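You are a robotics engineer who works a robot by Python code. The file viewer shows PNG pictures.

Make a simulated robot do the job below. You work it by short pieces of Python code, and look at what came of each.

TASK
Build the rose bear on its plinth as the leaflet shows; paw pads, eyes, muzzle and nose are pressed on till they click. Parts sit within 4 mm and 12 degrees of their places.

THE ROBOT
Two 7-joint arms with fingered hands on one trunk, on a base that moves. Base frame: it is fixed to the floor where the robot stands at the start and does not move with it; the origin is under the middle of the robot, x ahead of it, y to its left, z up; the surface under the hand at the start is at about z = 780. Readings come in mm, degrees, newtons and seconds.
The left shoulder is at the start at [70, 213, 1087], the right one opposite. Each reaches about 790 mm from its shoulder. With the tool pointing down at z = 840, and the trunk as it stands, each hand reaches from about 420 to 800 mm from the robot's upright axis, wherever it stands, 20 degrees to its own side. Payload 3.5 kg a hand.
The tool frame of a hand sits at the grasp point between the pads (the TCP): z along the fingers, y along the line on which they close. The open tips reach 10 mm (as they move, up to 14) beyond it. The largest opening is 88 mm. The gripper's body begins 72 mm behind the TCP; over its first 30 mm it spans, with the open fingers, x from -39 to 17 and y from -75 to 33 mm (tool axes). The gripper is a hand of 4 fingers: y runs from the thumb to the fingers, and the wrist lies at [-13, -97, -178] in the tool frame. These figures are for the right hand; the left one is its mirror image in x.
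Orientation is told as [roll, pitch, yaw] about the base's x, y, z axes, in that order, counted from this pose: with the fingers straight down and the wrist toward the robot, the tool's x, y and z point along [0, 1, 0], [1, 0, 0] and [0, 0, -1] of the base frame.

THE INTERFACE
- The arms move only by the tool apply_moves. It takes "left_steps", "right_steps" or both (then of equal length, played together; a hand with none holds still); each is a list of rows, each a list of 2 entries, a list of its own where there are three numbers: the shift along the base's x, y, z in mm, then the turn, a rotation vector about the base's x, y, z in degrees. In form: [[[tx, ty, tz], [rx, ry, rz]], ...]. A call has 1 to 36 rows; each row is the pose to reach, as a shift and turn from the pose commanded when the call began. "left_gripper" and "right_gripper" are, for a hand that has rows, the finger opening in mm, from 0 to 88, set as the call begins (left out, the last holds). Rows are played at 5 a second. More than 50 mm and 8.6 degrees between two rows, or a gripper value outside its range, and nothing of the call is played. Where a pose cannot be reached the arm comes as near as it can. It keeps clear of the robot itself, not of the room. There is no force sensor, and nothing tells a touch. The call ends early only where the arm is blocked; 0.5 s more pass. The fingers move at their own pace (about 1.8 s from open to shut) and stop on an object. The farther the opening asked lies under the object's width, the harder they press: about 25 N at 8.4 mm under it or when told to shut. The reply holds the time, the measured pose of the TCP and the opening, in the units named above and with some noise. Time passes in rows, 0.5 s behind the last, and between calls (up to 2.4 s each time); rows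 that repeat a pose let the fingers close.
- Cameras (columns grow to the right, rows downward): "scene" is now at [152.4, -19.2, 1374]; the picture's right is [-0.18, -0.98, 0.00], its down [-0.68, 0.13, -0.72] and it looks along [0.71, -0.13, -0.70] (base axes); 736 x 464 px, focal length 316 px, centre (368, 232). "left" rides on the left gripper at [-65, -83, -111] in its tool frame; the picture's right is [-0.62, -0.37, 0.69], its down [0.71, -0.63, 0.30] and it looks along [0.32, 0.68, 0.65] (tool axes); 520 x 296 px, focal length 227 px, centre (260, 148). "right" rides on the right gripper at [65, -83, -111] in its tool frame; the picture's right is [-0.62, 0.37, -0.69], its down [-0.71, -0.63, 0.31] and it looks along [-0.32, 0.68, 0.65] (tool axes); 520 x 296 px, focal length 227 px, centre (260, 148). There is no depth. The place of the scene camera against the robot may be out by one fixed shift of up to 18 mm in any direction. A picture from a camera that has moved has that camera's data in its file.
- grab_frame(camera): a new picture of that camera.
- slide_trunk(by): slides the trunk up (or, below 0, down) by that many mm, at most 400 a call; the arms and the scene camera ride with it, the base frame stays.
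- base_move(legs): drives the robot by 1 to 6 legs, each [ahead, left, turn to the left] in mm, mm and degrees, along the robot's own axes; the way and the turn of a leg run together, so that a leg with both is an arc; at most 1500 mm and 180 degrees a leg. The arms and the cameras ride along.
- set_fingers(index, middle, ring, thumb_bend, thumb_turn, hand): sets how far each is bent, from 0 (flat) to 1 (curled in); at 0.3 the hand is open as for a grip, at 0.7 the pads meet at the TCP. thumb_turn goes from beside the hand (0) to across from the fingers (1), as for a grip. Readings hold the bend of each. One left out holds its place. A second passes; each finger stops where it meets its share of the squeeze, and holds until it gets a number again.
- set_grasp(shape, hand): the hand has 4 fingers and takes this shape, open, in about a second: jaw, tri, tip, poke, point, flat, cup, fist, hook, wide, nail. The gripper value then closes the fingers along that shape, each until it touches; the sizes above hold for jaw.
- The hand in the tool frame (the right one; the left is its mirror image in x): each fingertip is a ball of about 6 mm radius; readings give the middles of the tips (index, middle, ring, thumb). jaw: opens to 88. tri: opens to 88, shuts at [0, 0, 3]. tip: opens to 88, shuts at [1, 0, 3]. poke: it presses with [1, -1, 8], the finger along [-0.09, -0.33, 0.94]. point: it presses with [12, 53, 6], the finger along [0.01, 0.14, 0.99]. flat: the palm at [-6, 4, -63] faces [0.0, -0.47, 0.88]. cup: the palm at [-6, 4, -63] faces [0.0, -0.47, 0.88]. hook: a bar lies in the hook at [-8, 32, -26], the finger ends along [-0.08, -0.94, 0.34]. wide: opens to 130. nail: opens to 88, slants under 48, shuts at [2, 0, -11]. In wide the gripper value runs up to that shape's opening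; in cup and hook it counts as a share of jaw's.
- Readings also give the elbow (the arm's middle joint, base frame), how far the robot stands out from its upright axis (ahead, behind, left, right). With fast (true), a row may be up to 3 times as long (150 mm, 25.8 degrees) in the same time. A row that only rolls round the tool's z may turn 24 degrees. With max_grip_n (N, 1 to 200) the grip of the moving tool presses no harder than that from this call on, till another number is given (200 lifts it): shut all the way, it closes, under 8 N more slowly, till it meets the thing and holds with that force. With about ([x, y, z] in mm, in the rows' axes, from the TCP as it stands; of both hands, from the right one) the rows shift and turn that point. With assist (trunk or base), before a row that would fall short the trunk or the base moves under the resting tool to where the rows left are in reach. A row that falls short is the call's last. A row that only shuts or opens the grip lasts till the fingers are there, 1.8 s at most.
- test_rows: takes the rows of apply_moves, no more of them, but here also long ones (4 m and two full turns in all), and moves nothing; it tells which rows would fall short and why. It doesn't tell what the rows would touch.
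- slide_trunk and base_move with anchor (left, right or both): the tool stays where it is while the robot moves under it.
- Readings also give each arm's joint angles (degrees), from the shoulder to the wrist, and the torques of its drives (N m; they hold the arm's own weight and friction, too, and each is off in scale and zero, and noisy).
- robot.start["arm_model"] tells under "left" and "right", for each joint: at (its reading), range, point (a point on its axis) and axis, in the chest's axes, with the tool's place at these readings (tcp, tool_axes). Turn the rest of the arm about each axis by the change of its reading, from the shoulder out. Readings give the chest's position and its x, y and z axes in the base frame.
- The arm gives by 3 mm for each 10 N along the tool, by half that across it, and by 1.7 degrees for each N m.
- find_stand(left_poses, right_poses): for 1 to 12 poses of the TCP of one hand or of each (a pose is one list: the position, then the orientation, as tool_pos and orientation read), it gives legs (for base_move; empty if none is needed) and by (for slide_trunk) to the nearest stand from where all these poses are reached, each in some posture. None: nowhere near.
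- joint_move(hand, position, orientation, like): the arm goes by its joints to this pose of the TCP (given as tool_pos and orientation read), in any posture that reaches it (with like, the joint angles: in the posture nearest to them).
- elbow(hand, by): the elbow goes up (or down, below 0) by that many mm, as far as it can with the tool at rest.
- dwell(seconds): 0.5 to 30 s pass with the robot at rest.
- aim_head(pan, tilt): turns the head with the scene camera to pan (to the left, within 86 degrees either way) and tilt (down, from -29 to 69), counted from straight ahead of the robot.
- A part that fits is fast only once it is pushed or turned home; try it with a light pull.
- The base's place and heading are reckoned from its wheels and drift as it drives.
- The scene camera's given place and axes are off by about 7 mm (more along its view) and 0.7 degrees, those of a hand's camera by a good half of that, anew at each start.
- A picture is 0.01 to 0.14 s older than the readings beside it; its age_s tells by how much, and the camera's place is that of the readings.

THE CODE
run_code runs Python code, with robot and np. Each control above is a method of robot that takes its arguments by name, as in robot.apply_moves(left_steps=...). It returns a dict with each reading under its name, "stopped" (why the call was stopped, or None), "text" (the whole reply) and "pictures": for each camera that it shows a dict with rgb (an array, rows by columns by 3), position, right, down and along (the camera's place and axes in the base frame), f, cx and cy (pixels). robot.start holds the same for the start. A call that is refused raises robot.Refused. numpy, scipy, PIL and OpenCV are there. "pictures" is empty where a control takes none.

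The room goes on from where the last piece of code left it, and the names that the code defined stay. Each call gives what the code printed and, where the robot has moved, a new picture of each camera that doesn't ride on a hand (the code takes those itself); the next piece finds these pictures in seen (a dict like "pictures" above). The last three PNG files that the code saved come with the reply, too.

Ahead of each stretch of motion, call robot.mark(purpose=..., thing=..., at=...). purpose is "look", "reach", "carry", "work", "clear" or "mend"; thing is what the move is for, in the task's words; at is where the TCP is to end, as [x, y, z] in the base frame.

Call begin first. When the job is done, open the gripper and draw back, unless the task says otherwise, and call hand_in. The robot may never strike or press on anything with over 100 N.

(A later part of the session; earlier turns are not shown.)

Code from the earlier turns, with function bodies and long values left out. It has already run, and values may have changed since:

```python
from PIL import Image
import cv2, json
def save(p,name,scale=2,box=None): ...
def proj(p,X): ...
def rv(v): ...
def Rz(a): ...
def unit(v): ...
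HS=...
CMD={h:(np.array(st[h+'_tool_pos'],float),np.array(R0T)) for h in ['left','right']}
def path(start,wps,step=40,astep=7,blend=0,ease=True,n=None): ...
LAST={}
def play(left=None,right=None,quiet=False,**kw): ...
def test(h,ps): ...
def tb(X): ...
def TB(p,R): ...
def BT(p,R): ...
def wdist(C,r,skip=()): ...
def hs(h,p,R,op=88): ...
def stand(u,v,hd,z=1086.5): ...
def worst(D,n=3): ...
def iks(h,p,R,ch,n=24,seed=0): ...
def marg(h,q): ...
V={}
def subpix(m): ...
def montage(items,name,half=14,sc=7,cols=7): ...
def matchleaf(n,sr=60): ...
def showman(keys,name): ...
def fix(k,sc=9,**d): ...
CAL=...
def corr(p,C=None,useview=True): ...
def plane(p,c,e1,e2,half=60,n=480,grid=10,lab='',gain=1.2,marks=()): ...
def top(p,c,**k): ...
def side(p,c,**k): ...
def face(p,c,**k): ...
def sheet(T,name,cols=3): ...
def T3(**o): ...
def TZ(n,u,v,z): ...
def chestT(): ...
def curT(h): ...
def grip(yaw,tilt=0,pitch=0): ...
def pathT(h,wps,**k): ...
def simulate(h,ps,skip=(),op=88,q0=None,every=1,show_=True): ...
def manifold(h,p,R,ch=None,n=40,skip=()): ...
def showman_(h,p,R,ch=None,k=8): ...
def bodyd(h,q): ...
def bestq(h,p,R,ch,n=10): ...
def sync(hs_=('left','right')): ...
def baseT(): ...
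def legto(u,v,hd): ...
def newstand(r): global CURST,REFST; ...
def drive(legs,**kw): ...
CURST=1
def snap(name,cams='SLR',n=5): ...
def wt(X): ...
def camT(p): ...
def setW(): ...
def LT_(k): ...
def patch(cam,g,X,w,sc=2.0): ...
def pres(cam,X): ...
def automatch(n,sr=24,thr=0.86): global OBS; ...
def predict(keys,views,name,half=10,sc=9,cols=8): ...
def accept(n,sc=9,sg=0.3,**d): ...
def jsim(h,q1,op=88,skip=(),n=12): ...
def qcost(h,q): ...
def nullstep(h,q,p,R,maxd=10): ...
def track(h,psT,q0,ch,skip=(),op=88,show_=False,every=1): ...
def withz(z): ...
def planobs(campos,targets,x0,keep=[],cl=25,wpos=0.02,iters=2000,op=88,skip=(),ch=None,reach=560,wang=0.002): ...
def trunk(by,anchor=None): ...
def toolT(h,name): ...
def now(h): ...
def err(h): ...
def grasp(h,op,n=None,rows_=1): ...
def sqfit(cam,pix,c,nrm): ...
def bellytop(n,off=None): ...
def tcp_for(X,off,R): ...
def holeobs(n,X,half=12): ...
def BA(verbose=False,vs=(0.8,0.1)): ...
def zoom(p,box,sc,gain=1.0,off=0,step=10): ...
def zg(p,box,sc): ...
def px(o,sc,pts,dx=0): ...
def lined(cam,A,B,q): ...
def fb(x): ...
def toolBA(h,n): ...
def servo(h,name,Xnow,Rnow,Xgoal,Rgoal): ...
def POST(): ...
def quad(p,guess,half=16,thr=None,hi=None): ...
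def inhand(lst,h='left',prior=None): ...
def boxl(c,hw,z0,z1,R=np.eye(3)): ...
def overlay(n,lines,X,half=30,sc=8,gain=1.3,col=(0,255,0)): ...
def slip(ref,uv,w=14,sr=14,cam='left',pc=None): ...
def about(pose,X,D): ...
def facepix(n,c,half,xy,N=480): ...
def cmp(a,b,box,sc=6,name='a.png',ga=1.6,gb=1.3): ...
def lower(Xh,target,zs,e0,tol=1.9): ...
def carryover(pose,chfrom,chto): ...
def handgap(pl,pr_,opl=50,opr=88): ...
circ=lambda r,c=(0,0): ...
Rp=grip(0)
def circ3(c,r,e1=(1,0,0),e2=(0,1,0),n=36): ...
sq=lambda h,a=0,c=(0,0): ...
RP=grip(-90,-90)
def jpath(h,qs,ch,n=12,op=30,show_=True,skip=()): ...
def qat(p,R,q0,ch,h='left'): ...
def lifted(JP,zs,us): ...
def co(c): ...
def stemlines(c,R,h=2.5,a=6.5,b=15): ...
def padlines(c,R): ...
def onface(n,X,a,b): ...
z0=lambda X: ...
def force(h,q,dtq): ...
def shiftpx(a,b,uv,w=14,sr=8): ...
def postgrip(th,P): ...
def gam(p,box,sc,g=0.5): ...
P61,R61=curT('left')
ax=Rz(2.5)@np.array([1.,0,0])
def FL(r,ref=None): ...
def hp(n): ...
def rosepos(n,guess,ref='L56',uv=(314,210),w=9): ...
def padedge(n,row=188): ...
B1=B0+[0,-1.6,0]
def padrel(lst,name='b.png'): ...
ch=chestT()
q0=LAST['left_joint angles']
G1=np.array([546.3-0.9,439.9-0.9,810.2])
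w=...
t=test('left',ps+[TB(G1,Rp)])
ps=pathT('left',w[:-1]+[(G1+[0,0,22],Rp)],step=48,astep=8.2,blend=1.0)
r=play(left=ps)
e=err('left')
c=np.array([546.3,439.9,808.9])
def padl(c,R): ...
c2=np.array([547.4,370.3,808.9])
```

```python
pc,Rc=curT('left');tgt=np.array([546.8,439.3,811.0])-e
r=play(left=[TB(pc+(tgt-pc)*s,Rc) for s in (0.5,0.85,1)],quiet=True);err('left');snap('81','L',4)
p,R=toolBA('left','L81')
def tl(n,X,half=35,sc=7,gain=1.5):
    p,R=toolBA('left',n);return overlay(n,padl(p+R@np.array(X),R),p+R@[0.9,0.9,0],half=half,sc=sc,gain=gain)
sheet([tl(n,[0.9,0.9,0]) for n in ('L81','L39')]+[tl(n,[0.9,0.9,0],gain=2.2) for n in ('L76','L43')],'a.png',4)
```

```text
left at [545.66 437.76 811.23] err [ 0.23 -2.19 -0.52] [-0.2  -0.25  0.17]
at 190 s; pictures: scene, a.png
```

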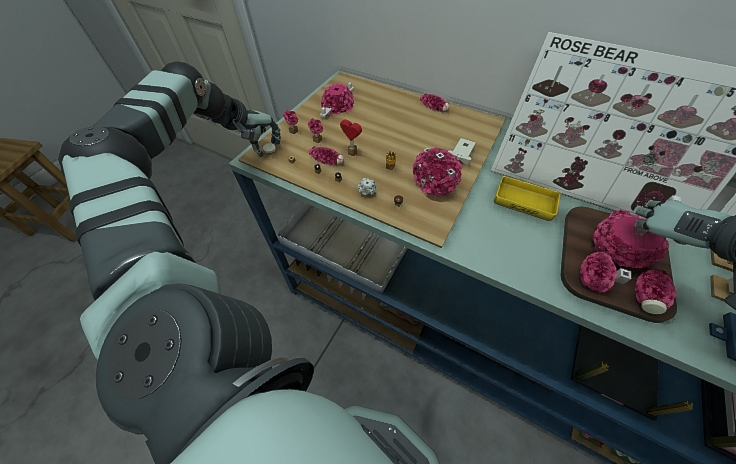

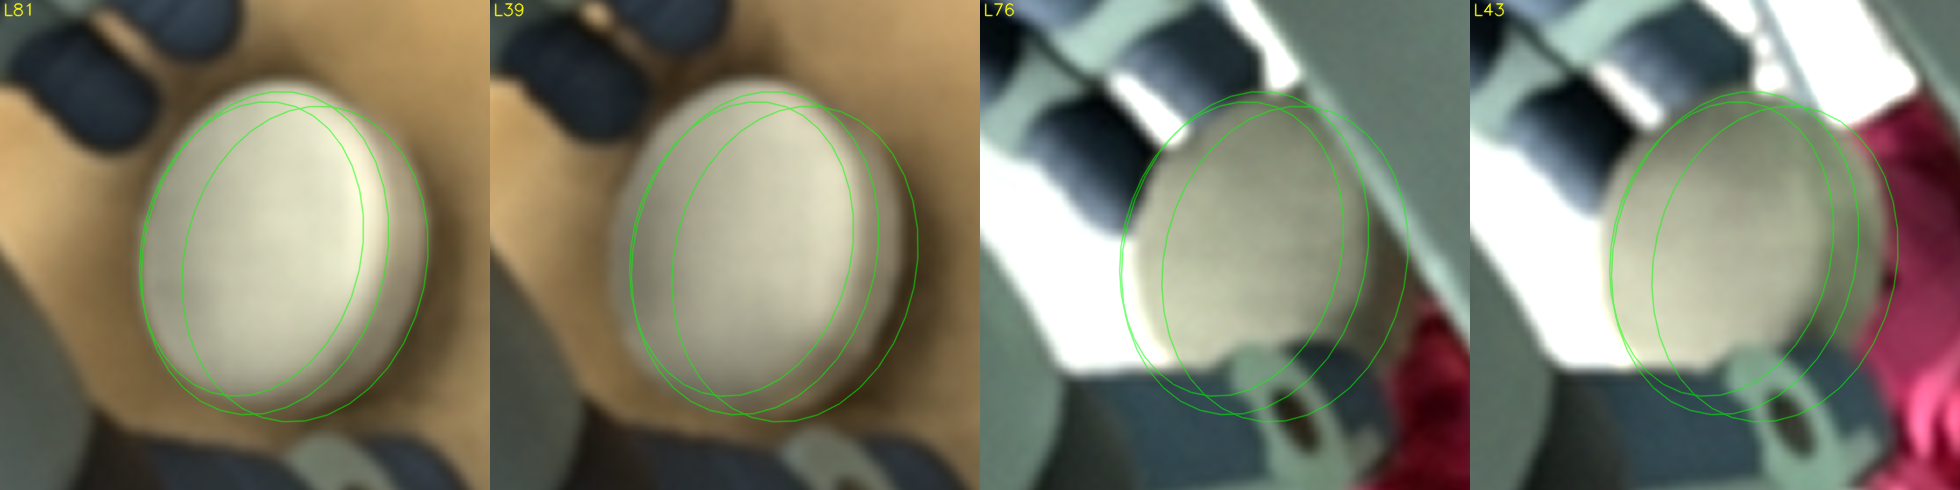

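```python
pc,Rc=curT('left');pc=pc+[0.8,0.5,-0.2]
r=play(left=[TB(pc,Rc)],left_gripper=15,max_grip_n=20,quiet=True);print(r['left_fingertips'],r['left_opening'],r['time_s'])
if r['left_opening']>29: r=grasp('left',15,20)
err('left');snap('82','L',3)
robot.mark(purpose='carry',thing='paw pad',at=tb(pc+[0,0,40]).round().tolist())
r=play(left=[TB(pc+[0,0,z],Rc) for z in (5,13,26,42)],quiet=True);err('left');print(r['left_fingertips'])
snap('83','L',4)
sheet([tl(n,[0.9,0.9,0]) for n in ('L82','L83')]+[tl(n,[0.9,0.9,0],gain=2.2) for n in ('L76',)]+[cv2.resize(top(V['L83'],[547,440.5,802.5],half=15,n=450,grid=5,gain=1.6,marks=[(sq(6),(255,0,0))]),(490,490))],'a.png',4)
```

```text
[[-7.0, 18.6, 3.7], [8.5, 18.2, 3.3], [21.4, -5.6, -46.1], [-0.5, -19.5, 2.9]] 25.8 190.3
left at [548.45 439.44 811.87] err [ 2.23 -1.01  0.32] [-0.21 -0.49  0.03]
left at [547.86 440.98 853.39] err [ 1.63  0.53 -0.16] [-0.18 -0.28  0.04]
[[-7.4, 13.0, 4.0], [8.4, 12.7, 2.3], [21.4, -5.6, -46.1], [-0.1, -14.1, 3.1]]
at 192 s; pictures: scene, a.png
```

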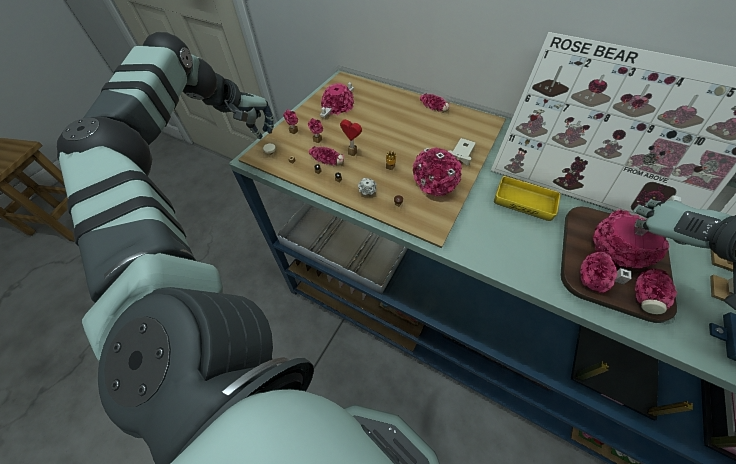

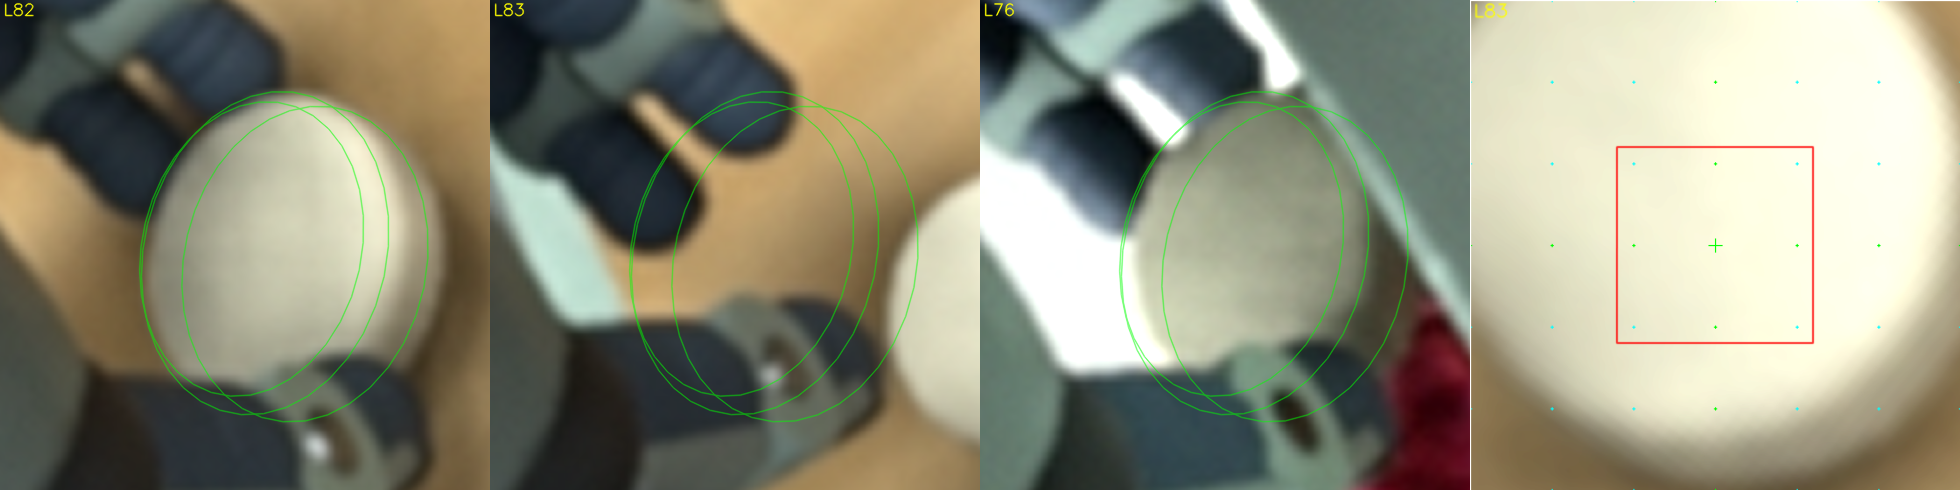

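```python
robot.mark(purpose='mend',thing='paw pad',at=tb(pc+[0,0,-1.6]).round().tolist())
pc2=pc+[-0.8,0.3,-1.6]
r=play(left=[TB(pc2+[0,0,z],Rc) for z in (40,34,25,15,7,2,0)],left_gripper=43,quiet=True);err('left');snap('84','L',4)
sheet([tl(n,[0.9,0.9,0]) for n in ('L84','L81','L39')],'a.png',3)
```

```text
left at [546.19 438.22 808.17] err [ 0.76 -2.53 -1.79] [-0.23 -0.3  -0.04]
at 193 s; pictures: scene, a.png
```

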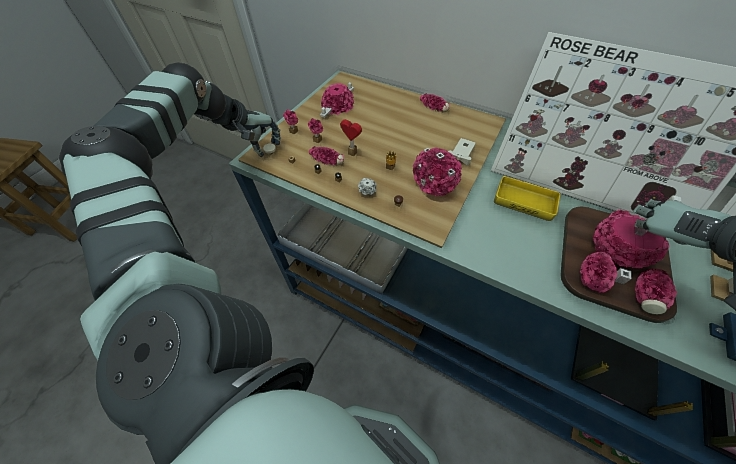

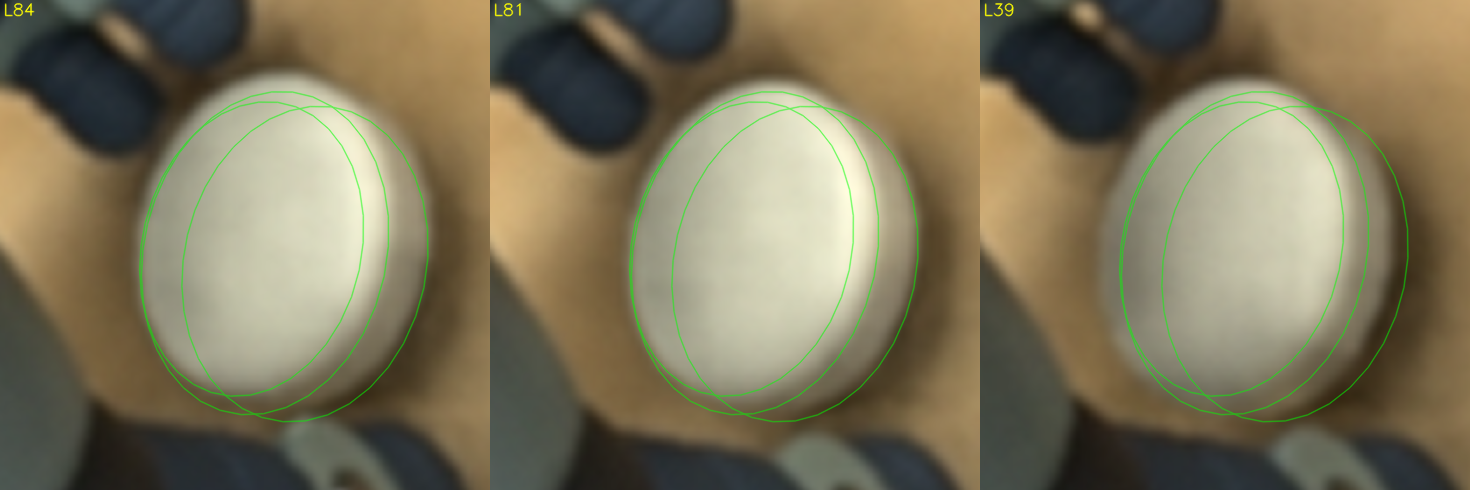

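```python
def relshift(a,b,Xs,w=10,sr=10,rot=False):
    """true camera shift a->b minus the reported one, from patches at known points"""
    ca,cb=camT(V[a]),camT(V[b]);A=[];y=[]
    for X in Xs:
        X=np.array(X,float);ua=proj(ca,X);ub=proj(cb,X)
        if not(w+sr+2<min(ua[0],ub[0]) and max(ua[0],ub[0])<517-w-sr and w+sr+2<min(ua[1],ub[1]) and max(ua[1],ub[1])<293-w-sr): continue
        d,mx=shiftpx(a,b,ua,w,sr)
        if d is None or mx<0.7: continue
        J=np.array([proj(cb,X-e)-ub for e in np.eye(3)]).T;A.append(J);y.append(d-(ub-ua));print('  ',X,d,(ub-ua).round(2),mx)
    A=np.vstack(A);y=np.concatenate(y);t=np.linalg.lstsq(A,y,rcond=None)[0];print('extra shift',t.round(2),'res',(A@t-y).round(2));return t
FX=[[547.5,371,800],[549,291.6,803],[549,231,803],[648,359,800],[648,359,835],[597,330,810],[597,270,810],[546.5,440,806]]
t=relshift('L81','L84',FX);print(toolT('left','L84')[0]+t-toolT('left','L81')[0])
t=relshift('L81','L82',FX[:-1]);print(toolT('left','L82')[0]+t-toolT('left','L81')[0])
for i in range(4): print(now('left')[0])
save(V['L84'],'a.png',2)
```

```text
[547.5 371.  800. ] [ 0.04 -2.14] [-1.22 -2.22] 0.99
   [648. 359. 800.] [-0.61 -1.92] [-1.78 -1.93] 0.93
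   [597. 330. 810.] [-0.08 -2.98] [-1.52 -3.19] 0.96
   [546.5 440.  806. ] [ 0.15 -0.25] [-2.12 -0.63] 0.97
extra shift [0.27 0.57 0.99] res [ 0.43  0.09  0.06  0.2   0.1   0.1  -0.64 -0.36]
[ 0.8   1.03 -2.08]
   [547.5 371.  800. ] [2.39 0.91] [5.42 0.76] 0.98
   [648. 359. 800.] [1.19 0.44] [3.17 0.32] 0.94
   [597. 330. 810.] [1.96 0.01] [ 4.71 -0.2 ] 0.94
extra shift [-0.69 -1.19 -1.13] res [ 0.01 -0.02 -0.03  0.02  0.01  0.  ]
[ 2.1   0.49 -0.49]
[546.19 438.22 808.17]
[546.19 438.22 808.17]
[546.19 438.22 808.17]
[546.19 438.22 808.17]
at 193 s; pictures: a.png
```

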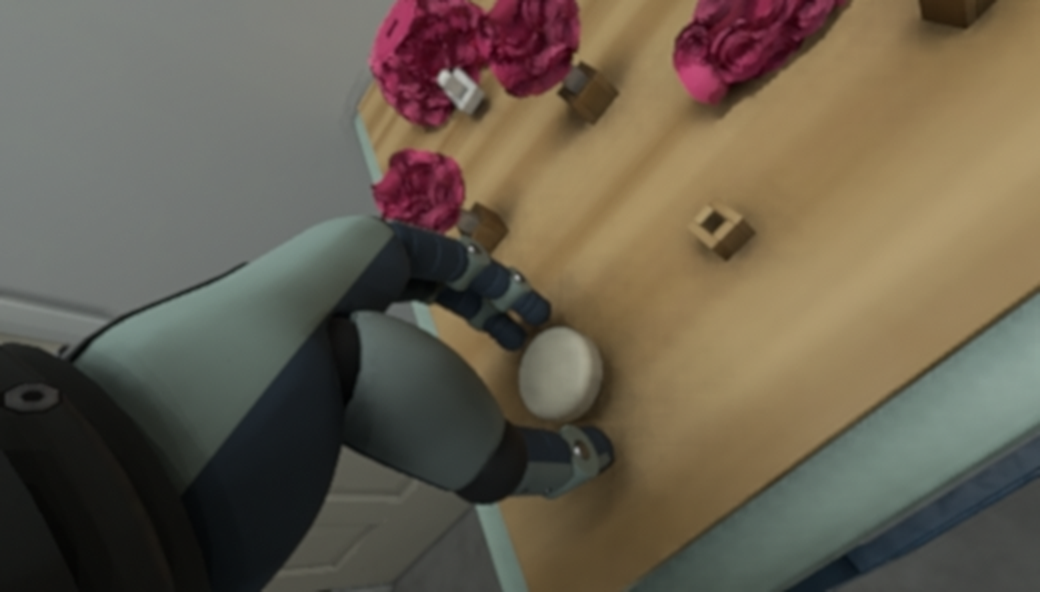

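```python
pc2=pc2+[1.0,-0.3,0]
r=play(left=[TB(pc2,Rc)]*3,left_gripper=15,max_grip_n=20,quiet=True);print(r['left_fingertips'],r['left_opening'],r['time_s'])
err('left');snap('85','L',3)
robot.mark(purpose='carry',thing='paw pad',at=tb(pc2+[0,0,40]).round().tolist())
r=play(left=[TB(pc2+[0,0,z],Rc) for z in (4,10,22,42)],quiet=True);err('left');print(r['left_fingertips'])
snap('86','L',4)
sheet([tl(n,[0.9,0.9,0]) for n in ('L85','L86')]+[tl(n,[0.9,0.9,0],gain=2.2) for n in ('L76',)]+[cv2.resize(top(V['L86'],[547,440.5,802.5],half=15,n=450,grid=5,gain=1.6,marks=[(sq(6),(255,0,0))]),(490,490))],'a.png',4)
```

```text
[[-7.7, 18.8, 3.7], [7.6, 18.2, 3.2], [21.3, -5.9, -47.8], [-0.3, -17.6, 2.1]] 25.6 194.4
left at [547.05 440.29 809.46] err [ 0.62 -0.16 -0.5 ] [-0.16 -0.31  0.1 ]
left at [547.22 438.21 852.33] err [ 0.79 -2.24  0.37] [-0.18 -0.44  0.02]
[[-6.3, 11.5, 3.2], [7.3, 12.7, 2.6], [20.7, -5.7, -51.8], [-0.1, -8.1, 1.4]]
at 196 s; pictures: scene, a.png
```

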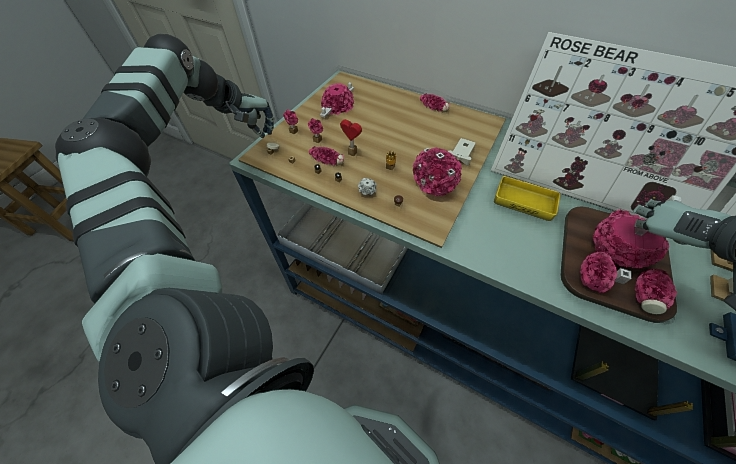

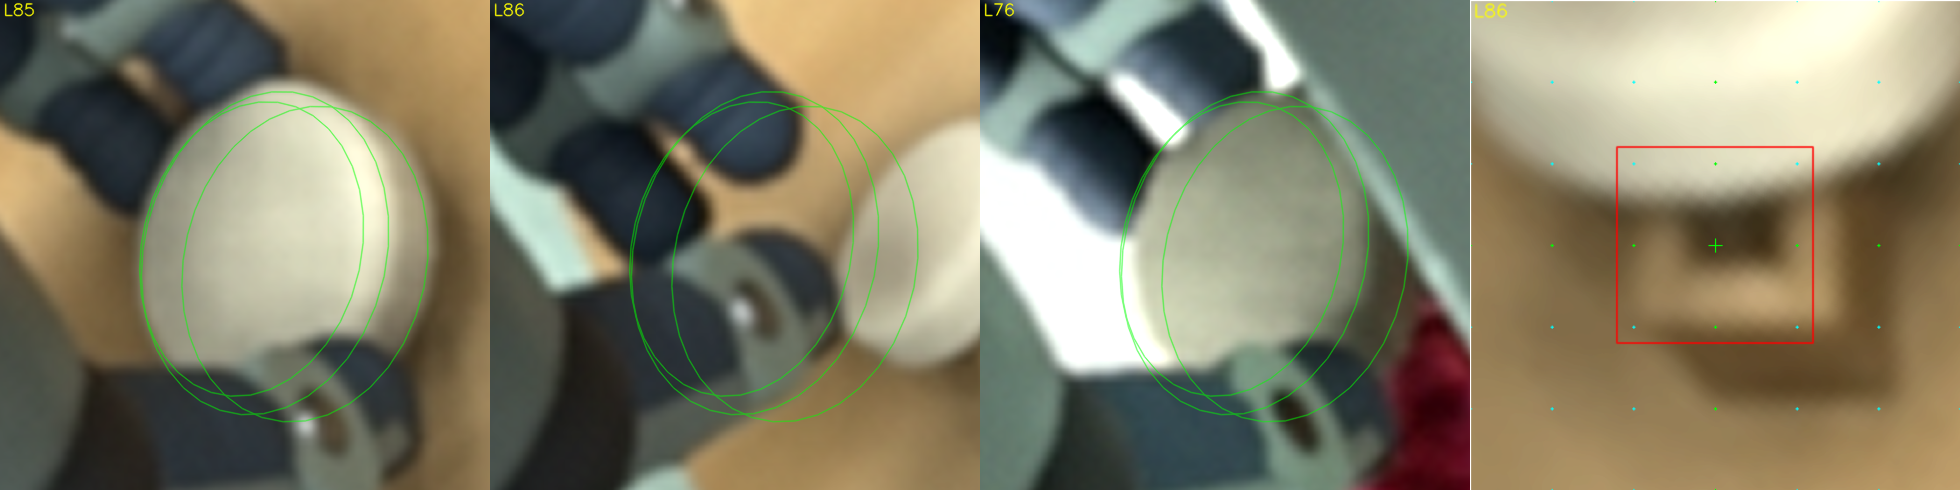

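```python
snap('87','SL',5);automatch('S87');BA()
sheet([zoom(V[n],(240,120,400,280),5,1.3) for n in ('L86','L87')],'a.png',2)
Image.fromarray(zoom(V['S87'],(235,115,315,180),12,1.3)).save('b.png');print(LAST['time_s'])
```

```text
S87 192 192 shift px [ 0.06 -0.12]
195.7
at 196 s; pictures: a.png, b.png
```

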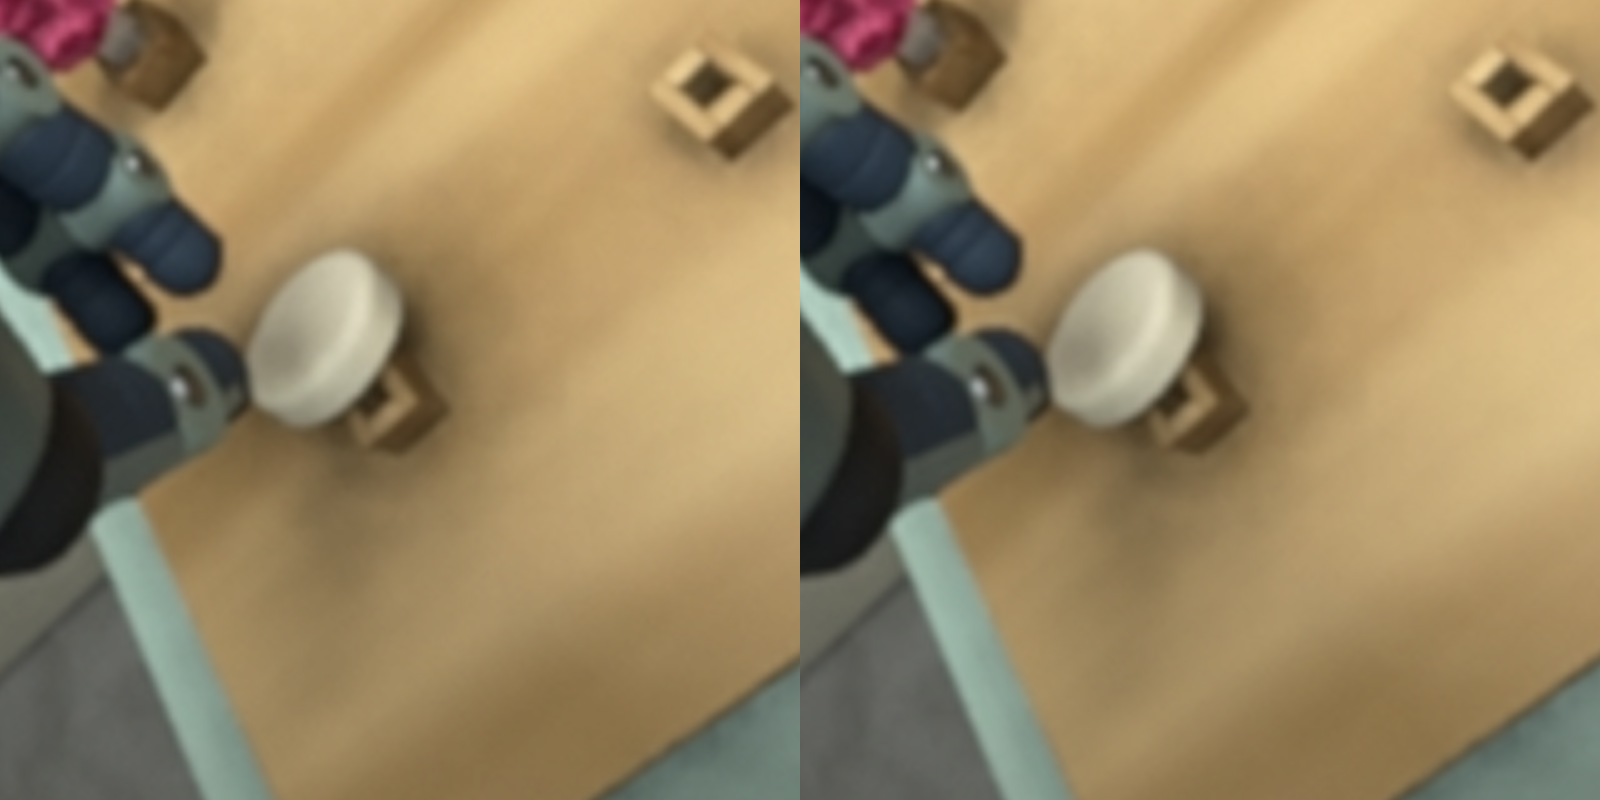

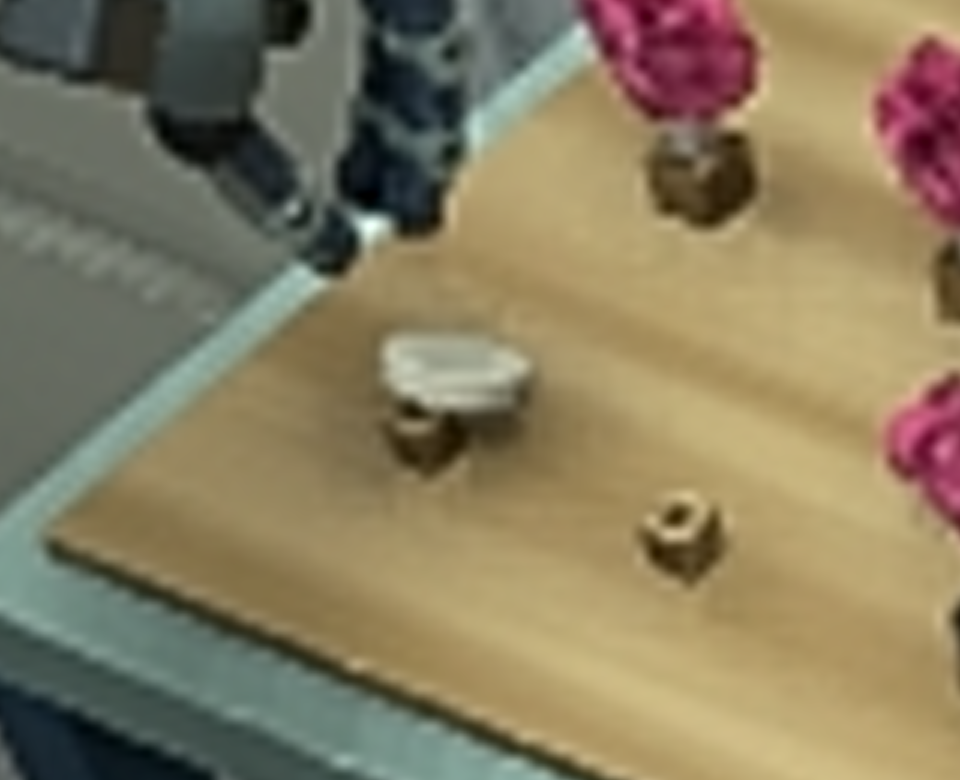

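```python
from scipy.optimize import least_squares
from scipy.spatial import ConvexHull
def padmask(n,uv,half,sc=6,thr=0.72):
    box=(uv[0]-half,uv[1]-half,uv[0]+half,uv[1]+half);t=zoom(V[n],box,sc).astype(np.float32)
    s=(t[...,2]+1)/(t[...,0]+1);m=((s>thr)&(t[...,0]>70)&(t[...,0]>t[...,2]*0.98)).astype(np.uint8)
    m=cv2.morphologyEx(m,cv2.MORPH_OPEN,np.ones((7,7)));_,lab=cv2.connectedComponents(m);m=(lab==lab[half*sc,half*sc]).astype(np.uint8)
    cs,_=cv2.findContours(m,cv2.RETR_EXTERNAL,cv2.CHAIN_APPROX_NONE);c_=max(cs,key=len)[:,0]
    return (c_+0.5)/sc+box[:2]
def padpts(c,z):
    e1=unit(np.cross(z,[0.3,1,0.1]));e2=np.cross(z,e1);a=np.linspace(0,2*np.pi,72,endpoint=False);U=np.outer(np.cos(a),e1)+np.outer(np.sin(a),e2)
    return np.vstack([c+rr*U+d*z for rr,d in ((14.2,0),(15.4,0.7),(15.8,1.8),(15.8,8))])
def hulld(P2,Q):
    h=ConvexHull(P2).equations;return (Q@h[:,:2].T+h[:,2]).max(1)
def fitpad(obs,c0,z0_,wz=0.0):
    def zz(x): return unit(rv([x[3],x[4],0])@z0_)
    def f(x): return np.concatenate([hulld(proj(camT(V[n]),padpts(x[:3],zz(x))),Q)*w/np.sqrt(len(Q))*5 for n,Q,w in obs])
    s=least_squares(f,np.r_[c0,0,0],loss='soft_l1',f_scale=0.3,diff_step=1e-5,x_scale=1.0);return s.x[:3],zz(s.x),[np.abs(hulld(proj(camT(V[n]),padpts(s.x[:3],zz(s.x))),Q)).mean().round(2) for n,Q,w in obs]
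QL=padmask('L87',(305,188),26);QS=padmask('S87',(273,146),14,thr=0.7)
c7,z7,e7=fitpad([('L87',QL,1),('S87',QS,0.7)],np.array([560.,440,805]),unit([-0.4,0,-1]));print(c7,z7,e7,np.degrees(np.arccos(-z7[2])))
Q0=padmask('L80',np.round(proj(camT(V['L80']),[546.3,439.9,808])).astype(int),28);Q1=padmask('S80',np.round(proj(camT(V['S80']),[546.3,439.9,808])).astype(int),14,thr=0.7)
print(fitpad([('L80',Q0,1),('S80',Q1,0.7)],np.array([546.,440,809]),unit([0,0,-1])))
def frame(z,yref=(1,0,0)):
    y=unit(np.array(yref,float)-z*(z@np.array(yref,float)));return np.c_[np.cross(y,z),y,z]
F7=frame(z7);L=padl(c7,F7)+stemlines(c7,F7,2.2,8,16)+boxl([547.5,439.5,0],6,787.5,802)
sheet([overlay('L87',L,c7,half=30,sc=10),overlay('S87',L,c7,half=15,sc=20)],'a.png',2)
P=padpts(c7,z7);print('lowest rim',P[np.argmin(P[:,2])],'stem tip',c7+16*z7)
```

```text
[565.91 441.73 804.86] [-0.46 -0.01 -0.89] [np.float64(0.2), np.float64(0.3)] 27.492408863522456
(array([548.95, 440.68, 810.45]), array([ 0.02, -0.06, -1.  ]), [np.float64(0.33), np.float64(0.36)])
lowest rim [576.22 442.39 790.47] stem tip [558.53 441.63 790.67]
at 196 s; pictures: a.png
```

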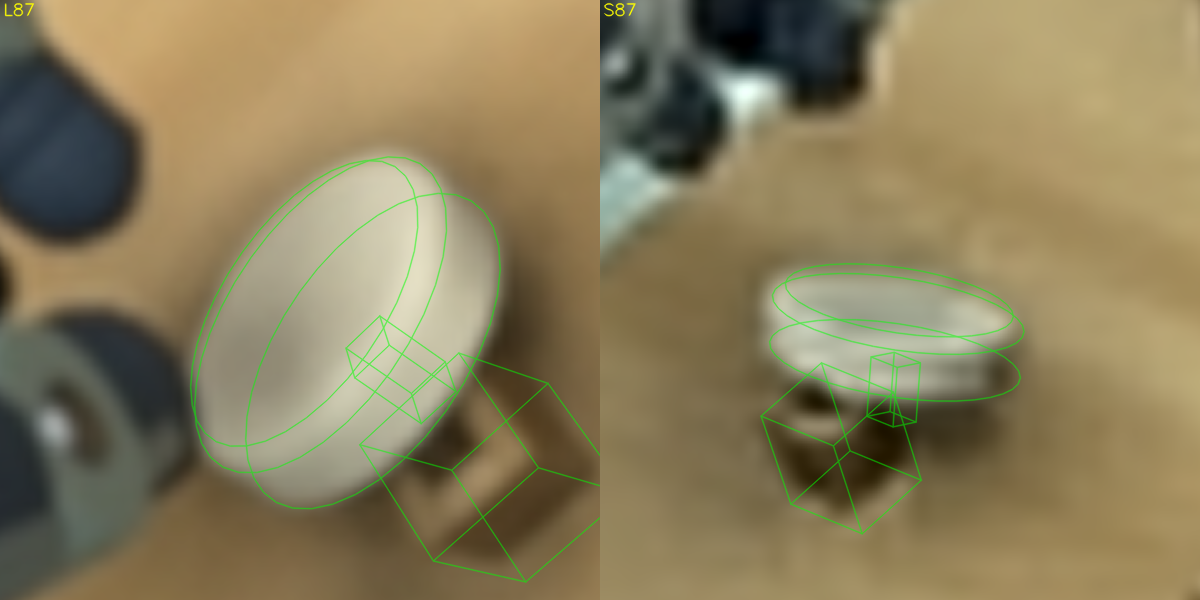

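```python
def padgrip(psi,f=1.0,depth=2.7):
    z=unit(z7*f+np.array([0,0,-1.])*(1-f));R=frame(z,(np.cos(np.radians(psi)),np.sin(np.radians(psi)),0))
    mid=c7+z7*(depth+3);return mid-R@[0.8,0.6,3],R
ch=chestT();print(ch[0],baseT())
for psi in (55,65,75,90):
    for f in (1,0.6):
        g=padgrip(psi,f);tips=g[0]+np.array([[-7,19.5,3],[7.5,19.5,3],[0,-19.5,3]])@g[1].T
        out=[]
        for du in (0,60,120):
            c2=(ch[0]+[du,0,0],ch[1]);qs=iks('left',*g,c2,8)
            out.append(None if not qs else max(qs,key=lambda q:marg('left',q)).round().tolist())
        print(psi,f,tips[:,2].round(1),worst(wdist(*hs('left',*g,44),('front',)),2),out)
```

```text
[ -17.71 -134.01 1063.4 ] (array([ -20.41, -132.37, 1063.41]), np.float64(-12.840527090916092))
55 1 [792.1 797.7 804.5] [('table', -2), ('ear1', 17)] [[94.0, 39.0, -33.0, 23.0, -2.0, -61.0, 27.0], [110.0, 30.0, -45.0, 60.0, -4.0, -40.0, 26.0], [116.0, 26.0, -52.0, 79.0, -8.0, -28.0, 25.0]]
55 0.6 [794.9 798.3 802.9] [('table', 1), ('ear1', 23)] [[109.0, 34.0, -40.0, 51.0, -5.0, -37.0, 29.0], [117.0, 29.0, -49.0, 72.0, -9.0, -23.0, 29.0], [120.0, 26.0, -57.0, 88.0, -15.0, -13.0, 27.0]]
65 1 [793.1 799.2 803.1] [('table', -1), ('ear1', 17)] [None, [107.0, 29.0, -44.0, 57.0, 1.0, -45.0, 32.0], [114.0, 25.0, -50.0, 77.0, -3.0, -32.0, 32.0]]
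65 0.6 [795.5 799.3 802. ] [('table', 2), ('ear1', 31)] [[105.0, 33.0, -39.0, 47.0, 0.0, -42.0, 37.0], [114.0, 27.0, -47.0, 71.0, -4.0, -28.0, 37.0], [118.0, 24.0, -55.0, 87.0, -9.0, -17.0, 36.0]]
75 1 [794.2 800.7 801.7] [('table', 1), ('ear2', 17)] [None, [104.0, 28.0, -43.0, 53.0, 7.0, -50.0, 38.0], [111.0, 24.0, -48.0, 75.0, 3.0, -37.0, 39.0]]
75 0.6 [796.3 800.2 801.1] [('table', 3), ('ear2', 33)] [[101.0, 32.0, -38.0, 41.0, 5.0, -50.0, 44.0], [112.0, 27.0, -45.0, 68.0, 2.0, -34.0, 44.0], [116.0, 23.0, -52.0, 85.0, -4.0, -22.0, 45.0]]
90 1 [796.1 802.8 799.5] [('table', 4), ('ear2', 13)] [None, [97.0, 29.0, -41.0, 43.0, 14.0, -62.0, 46.0], [107.0, 24.0, -45.0, 69.0, 11.0, -46.0, 47.0]]
90 0.6 [797.5 801.6 799.6] [('table', 5), ('ear2', 24)] [[89.0, 35.0, -36.0, 20.0, 9.0, -68.0, 55.0], [107.0, 27.0, -42.0, 60.0, 9.0, -45.0, 54.0], [113.0, 23.0, -48.0, 80.0, 4.0, -32.0, 55.0]]
at 196 s; pictures: none, as the robot has not moved
```

```python
RPL=Rz(4)@RP
def carrypath(g,end):
    return [g,(g[0]+[4,0,45],g[1]),([570,300,915],grip(45,0,0)),([590,120,945],grip(-10,0,0)),([590,-40,945],grip(-60,-8,0)),([535,-200,915],grip(-86,-45,0)),([470,-320,840],grip(-86,-85)),(end,RPL)]
for du,dv,dh in ((70,0,0),(100,0,0),(70,40,0),(60,30,-4),(40,30,-8)):
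    st=stand(-20.4+du,-132.4+dv,-12.8+dh,1063.4)
    g=padgrip(92,1.0,2.4)
    q=None
    try: q=qat(*g,[100,28,-42,55,12,-55,46],st)
    except AssertionError as e_: print('no pick',du,dv,dh);continue
    W_=[(np.array(p,float),R) for p,R in carrypath(g,[490,-335,817])]
    ps=path(W_[0],W_[1:],step=48,astep=8.2,blend=0.8)+[(np.array([u,-335,817.]),RPL) for u in (510,535)]
    print(du,dv,dh,q.round(),len(ps),track('left',ps,q,st,op=30,skip=('legL','legR','plinth','front','table','ear1','ear2')))
    pr_=curT('right');qr=qat(*pr_,LAST['right_joint angles'],st,'right');print('    right',qr.round(),round(bodyd('right',qr)))
```

```text
70 0 0 [ 98.  28. -43.  48.  13. -59.  48.] 35 (array([  94.45,  -15.33,   43.53,   97.56,   30.29,   91.19, -101.89]), array([-15.,   1.,  37.,  81.,  68.]))
    right [ 123.    6.   -4.   82.  -51.   -5. -105.] 182
100 0 0 [104.  26. -43.  61.  14. -51.  47.] 35 (array([ 88.76, -13.73,  50.98,  99.68,  42.86,  97.18, -98.88]), array([-46.,   1.,  37.,  81.,  38.]))
    right [ 127.    6.   -6.   92.  -52.   -2. -110.] 175
70 40 0 [102.  21. -41.  58.  15. -56.  49.] 35 (array([  92.77,  -19.62,   44.41,   89.18,   24.76,   86.47, -108.7 ]), array([-9.,  1., 37., 81., 79.]))
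    right [ 122.   11.   -6.   78.  -53.  -10. -106.] 194
60 30 -4 [102.  28. -43.  55.  14. -57.  48.] 35 (array([ 92.56, -14.34,  45.98,  92.45,  37.92,  89.1 , -97.36]), array([-28.,   1.,  37.,  81.,  85.]))
    right [ 118.    6.   -1.   70.  -51.  -12. -102.] 185
40 30 -8 [ 99.  34. -44.  49.  13. -60.  48.] 35 (array([ 93.63,  -9.66,  44.2 ,  93.54,  38.69,  88.84, -94.79]), array([-24.,   1.,  37.,  81.,  95.]))
    right [110.   3.   6.  54. -49. -19. -97.] 180
at 196 s; pictures: none, as the robot has not moved
```

```python
robot.mark(purpose='mend',thing='paw pad',at=tb(c7).round().tolist())
r=grasp('right',30)
leg=legto(-20.4+70,-132.4+30,-12.84);print(leg)
r=drive([leg],anchor='both');print(CURST)
snap('88','SLR',5)
for n in ('S88','R88'): automatch(n,sr=40)
BA();print(CAL['stand'],baseT(),curT('left'),curT('right'))
save(V['L88'],'a.png',2);save(V['R88'],'b.png',2)
```

```text
open 30.7 tips [[4.4, 20.6, 2.6], [-8.3, 20.5, 2.9], [-22.7, 21.3, -0.2], [0.2, -22.5, 2.1]] bend [0.56, 0.57, 0.57, 0.56, 1.0] t 198.0
[61.6, 44.7, 0.01]
left pos [598.3 370.9 850.5] rpy [-0.1, -0.4, -7.1] err [ 1.06  1.37 -0.21] [ 0.08  0.01 -0.01] open 14.2 
  q [123.6, 103.7, 75.1, 78.6, 69.1, 2.8, -104.1] elb [242.6, 353.7, 1030.1] tq [2.61, -9.39, 5.33, 1.36, -0.89, -0.13, 0.09]
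right pos [ 596.1 -448.2  886.9] rpy [-47.8, 0.1, 82.7] err [-0.5  -0.3  -3.56] [-0.13  0.15 -0.07] open 30.7 
  q [121.9, 10.4, -5.2, 78.1, -52.5, -9.4, -105.7] elb [256.3, -473.9, 1191.8] tq [13.34, -1.75, 1.12, -3.95, -0.81, 0.48, 0.05]
  t 200.6 chest [37.3, -109.0, 1062.3] base [31.5, -109.7, -20.2]
[664.0, 265.0, 689.0, 353.0]
4
S88 185 181 shift px [1.43 1.16]
R88 33 31 shift px [-0.54  1.06]
{1: array([0., 0., 0.]), 0: array([0.49, 5.43, 0.85]), 2: array([-0.25, -1.04, -0.09]), 3: array([2.49, 1.57, 0.24]), 4: array([1.97, 1.1 , 0.2 ])} (array([  49.17, -102.76, 1062.31]), np.float64(-12.891481259129794)) (array([548.35, 439.68, 850.71]), array([[-0.  ,  1.  ,  0.01],
       [ 1.  ,  0.  , -0.  ],
       [-0.  ,  0.01, -1.  ]])) (array([ 648.78, -371.55,  890.46]), array([[-0.67,  0.  ,  0.74],
       [ 0.  ,  1.  , -0.  ],
       [-0.74,  0.  , -0.67]]))
at 201 s; pictures: scene, a.png, b.png
```

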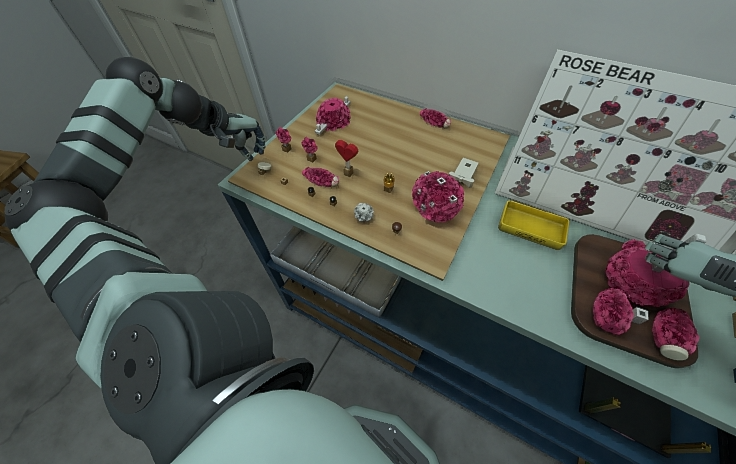

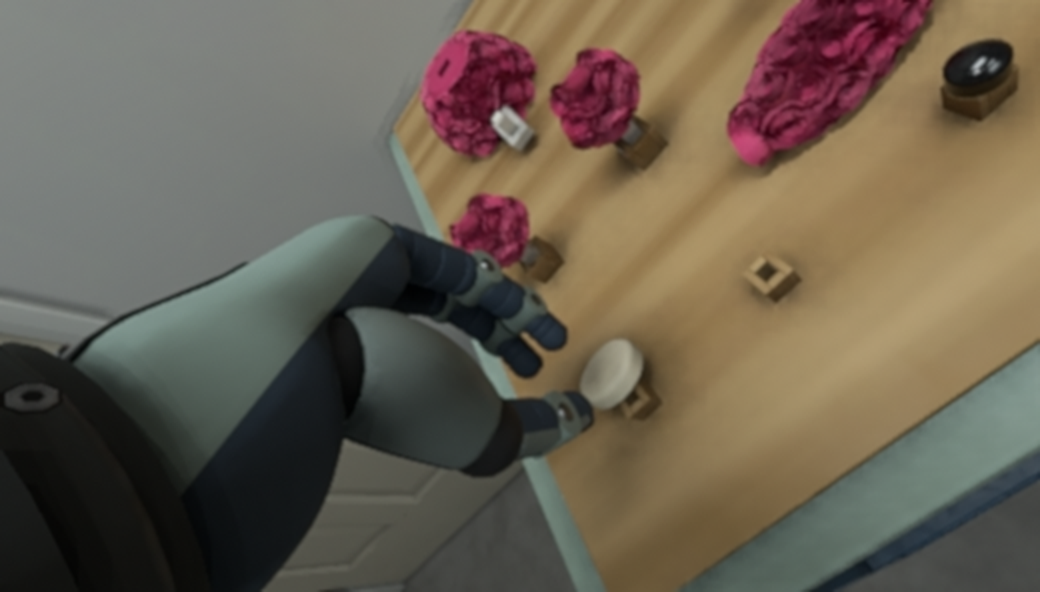

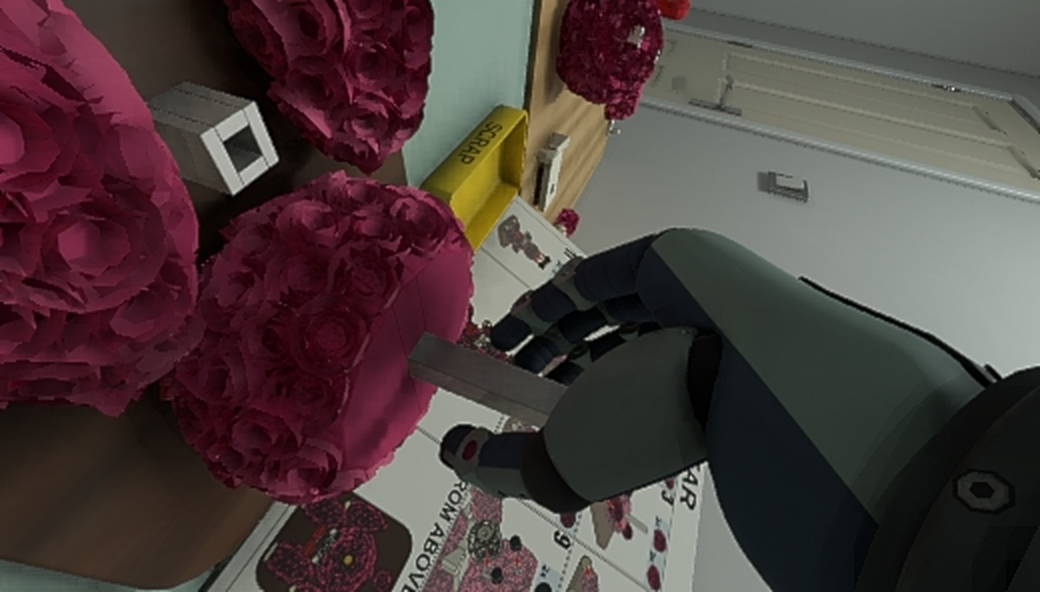

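```python
QL=padmask('L88',(306,187),26);QS=padmask('S88',np.round(proj(camT(V['S88']),c7+4*z7)).astype(int),14,thr=0.7)
c8,z8,e8=fitpad([('L88',QL,1),('S88',QS,0.7)],c7,z7);print(c8,z8,e8)
print(HS)
ch=chestT();q0=LAST['left_joint angles']
for psi,f in ((92,1),(92,0.8),(85,0.8),(100,0.8)):
    g=padgrip(psi,f,2.4);tips=g[0]+np.array([[-7,19.5,3],[7.5,19.5,3],[0,-19.5,3]])@g[1].T
    ps=pathT('left',[([565,440,862],grip(psi*0.5,4)),(g[0]-g[1][:,2]*38,g[1])],step=40,astep=8.2,blend=0.8)
    print(psi,f,len(ps),tips[:,2].round(1),worst(wdist(*hs('left',*g,44),('front',)),3),track('left',[BT(*p) for p in ps]+[g],q0,ch,op=44,skip=('front','table')),test('left',ps+[TB(*g)])[:230])
sheet([side(V['L88'],[648,359,830],half=40,n=480),side(V['S88'],[648,359,830],half=40,n=480),side(V['L38'],[648,359,830],half=40,n=480)],'a.png',3)
```

```text
[565.85 441.24 804.83] [-0.47  0.01 -0.88] [np.float64(0.25), np.float64(0.41)]
[[   5.   49.    2.    8.]
 [  -9.   50.    3.    8.]
 [ -23.   50.    0.    8.]
 [   0.  -50.    1.    8.]
 [   5.   53.  -25.   10.]
 [ -23.   53.  -25.   10.]
 [   5.   45.  -55.   14.]
 [ -26.   45.  -55.   14.]
 [ -10.    0.  -85.   33.]
 [ -10.  -40. -100.   38.]
 [   0.  -50.  -30.   12.]
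 [   0.  -45.  -65.   16.]
 [ -13.  -64. -134.   45.]
 [ -13.  -97. -178.   50.]
 [  68.  -90. -118.   20.]]
92 1 14 [796.6 803.3 799.5] [('table', 5), ('ear2', 14), ('ear1', 17)] (array([100.17,  27.62, -26.65,  47.11,  42.86, -55.7 ,  26.44]), array([ -0.,   3.,  14.,  49., 238.])) every row is in reach
left fingertips at the last pose, as now bent (base frame): [[621.0, 382.0, 797.0], [608.0, 383.0, 804.0], [617.0, 363.0, 853.0], [612.0, 356.0, 800.0]]
92 0.8 14 [797.3 802.7 799.6] [('table', 5), ('ear2', 18), ('ear1', 25)] (array([107.08,  29.31, -22.56,  55.41,  44.02, -45.93,  29.26]), array([ -0.,   3.,  18.,  67., 238.])) every row is in reach
left fingertips at the last pose, as now bent (base frame): [[622.0, 382.0, 797.0], [608.0, 383.0, 803.0], [612.0, 363.0, 853.0], [612.0, 356.0, 800.0]]
85 0.8 13 [796.5 801.9 800.5] [('table', 4), ('ear2', 19), ('ear1', 25)] (array([111.  ,  34.39, -12.56,  56.52,  53.01, -36.07,  16.5 ]), array([ -0.,   3.,  19.,  77., 243.])) every row is in reach
left fingertips at the last pose, as now bent (base frame): [[623.0, 381.0, 797.0], [609.0, 384.0, 802.0], [611.0, 366.0, 854.0], [610.0, 356.0, 801.0]]
100 0.8 15 [798.2 803.6 798.6] [('table', 6), ('ear2', 20), ('ear1', 25)] (array([102.19,  26.72, -28.8 ,  51.16,  38.97, -55.16,  39.15]), array([ -0.,   1.,  20.,  55., 237.])) every row is in reach
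left fingertips at the last pose, as now bent (base frame): [[620.0, 383.0, 798.0], [606.0, 382.0, 804.0], [612.0, 361.0, 853.0], [614.0, 356.0, 799.0]]
at 201 s; pictures: scene, a.png
```

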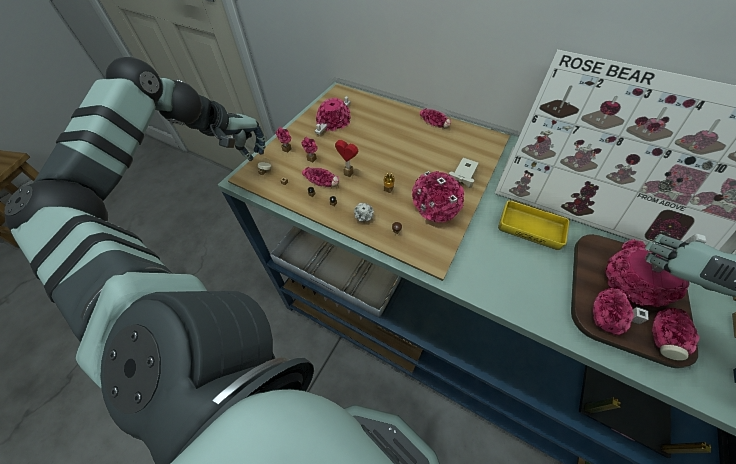

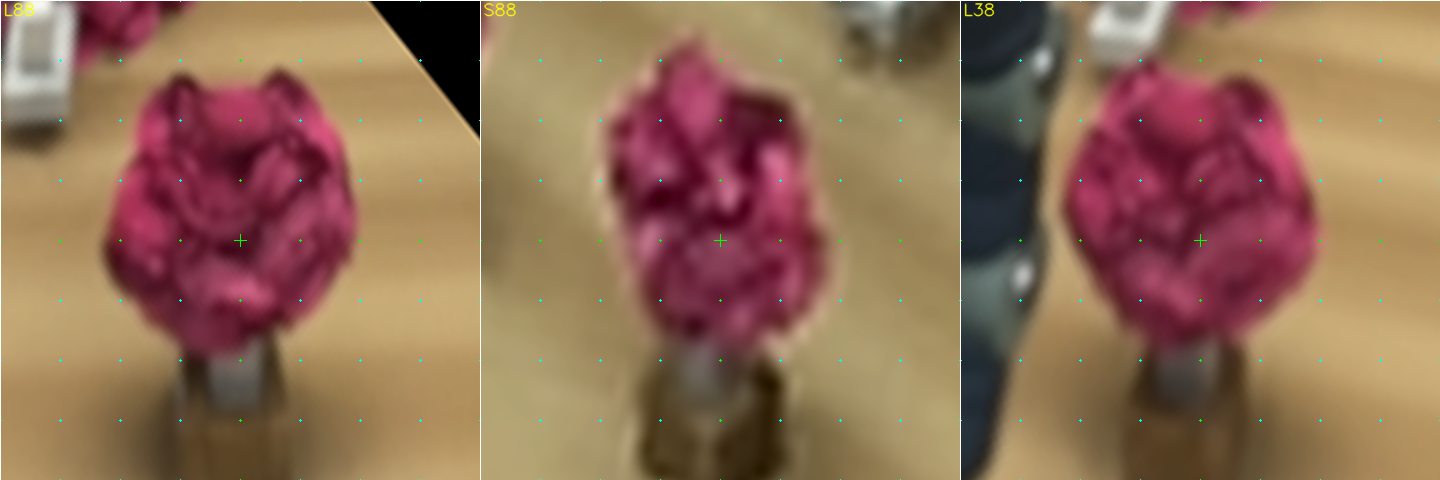

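```python
c7,z7=(c7+c8)/2,unit(z7+z8)
g=padgrip(94,0.9,2.4)
ps=pathT('left',[([565,440,862],grip(47,4)),(g[0]-g[1][:,2]*30,g[1])],step=40,astep=8.2,blend=0.8)
t=test('left',ps);print(t[:60])
robot.mark(purpose='mend',thing='paw pad',at=tb(g[0]).round().tolist())
r=play(left=ps,left_gripper=43);e=err('left')
snap('89','SL',5);automatch('S89');BA()
F7=frame(z7);L=padl(c7,F7)+stemlines(c7,F7,2.2,8,16)+boxl([547.5,439.5,0],6,790,802)
sheet([overlay('L89',L,c7,half=30,sc=10),overlay('S89',L,c7,half=15,sc=20)],'a.png',2);save(V['L89'],'b.png',2)
```

```text
every row is in reach
left fingertips at the last pose, as n
left pos [628.7 367.1 830.7] rpy [25.2, -1.6, 86.3] err [1.77 0.01 1.1 ] [0.07 0.16 0.13] open 41.0 
  q [92.1, 30.9, -18.5, 24.4, 67.1, -61.1, 3.3] elb [462.1, 136.2, 1046.1] tq [14.02, -0.13, -2.19, -4.28, 0.54, 0.4, 0.08]
  t 204.3 chest [38.8, -110.1, 1060.3] base [31.5, -109.7, -20.2]
left at [579.76 441.34 830.32] err [1.64 0.41 0.72] [-0.01  0.01  0.06]
S89 178 178 shift px [0.32 0.11]
at 204 s; pictures: scene, a.png, b.png
```

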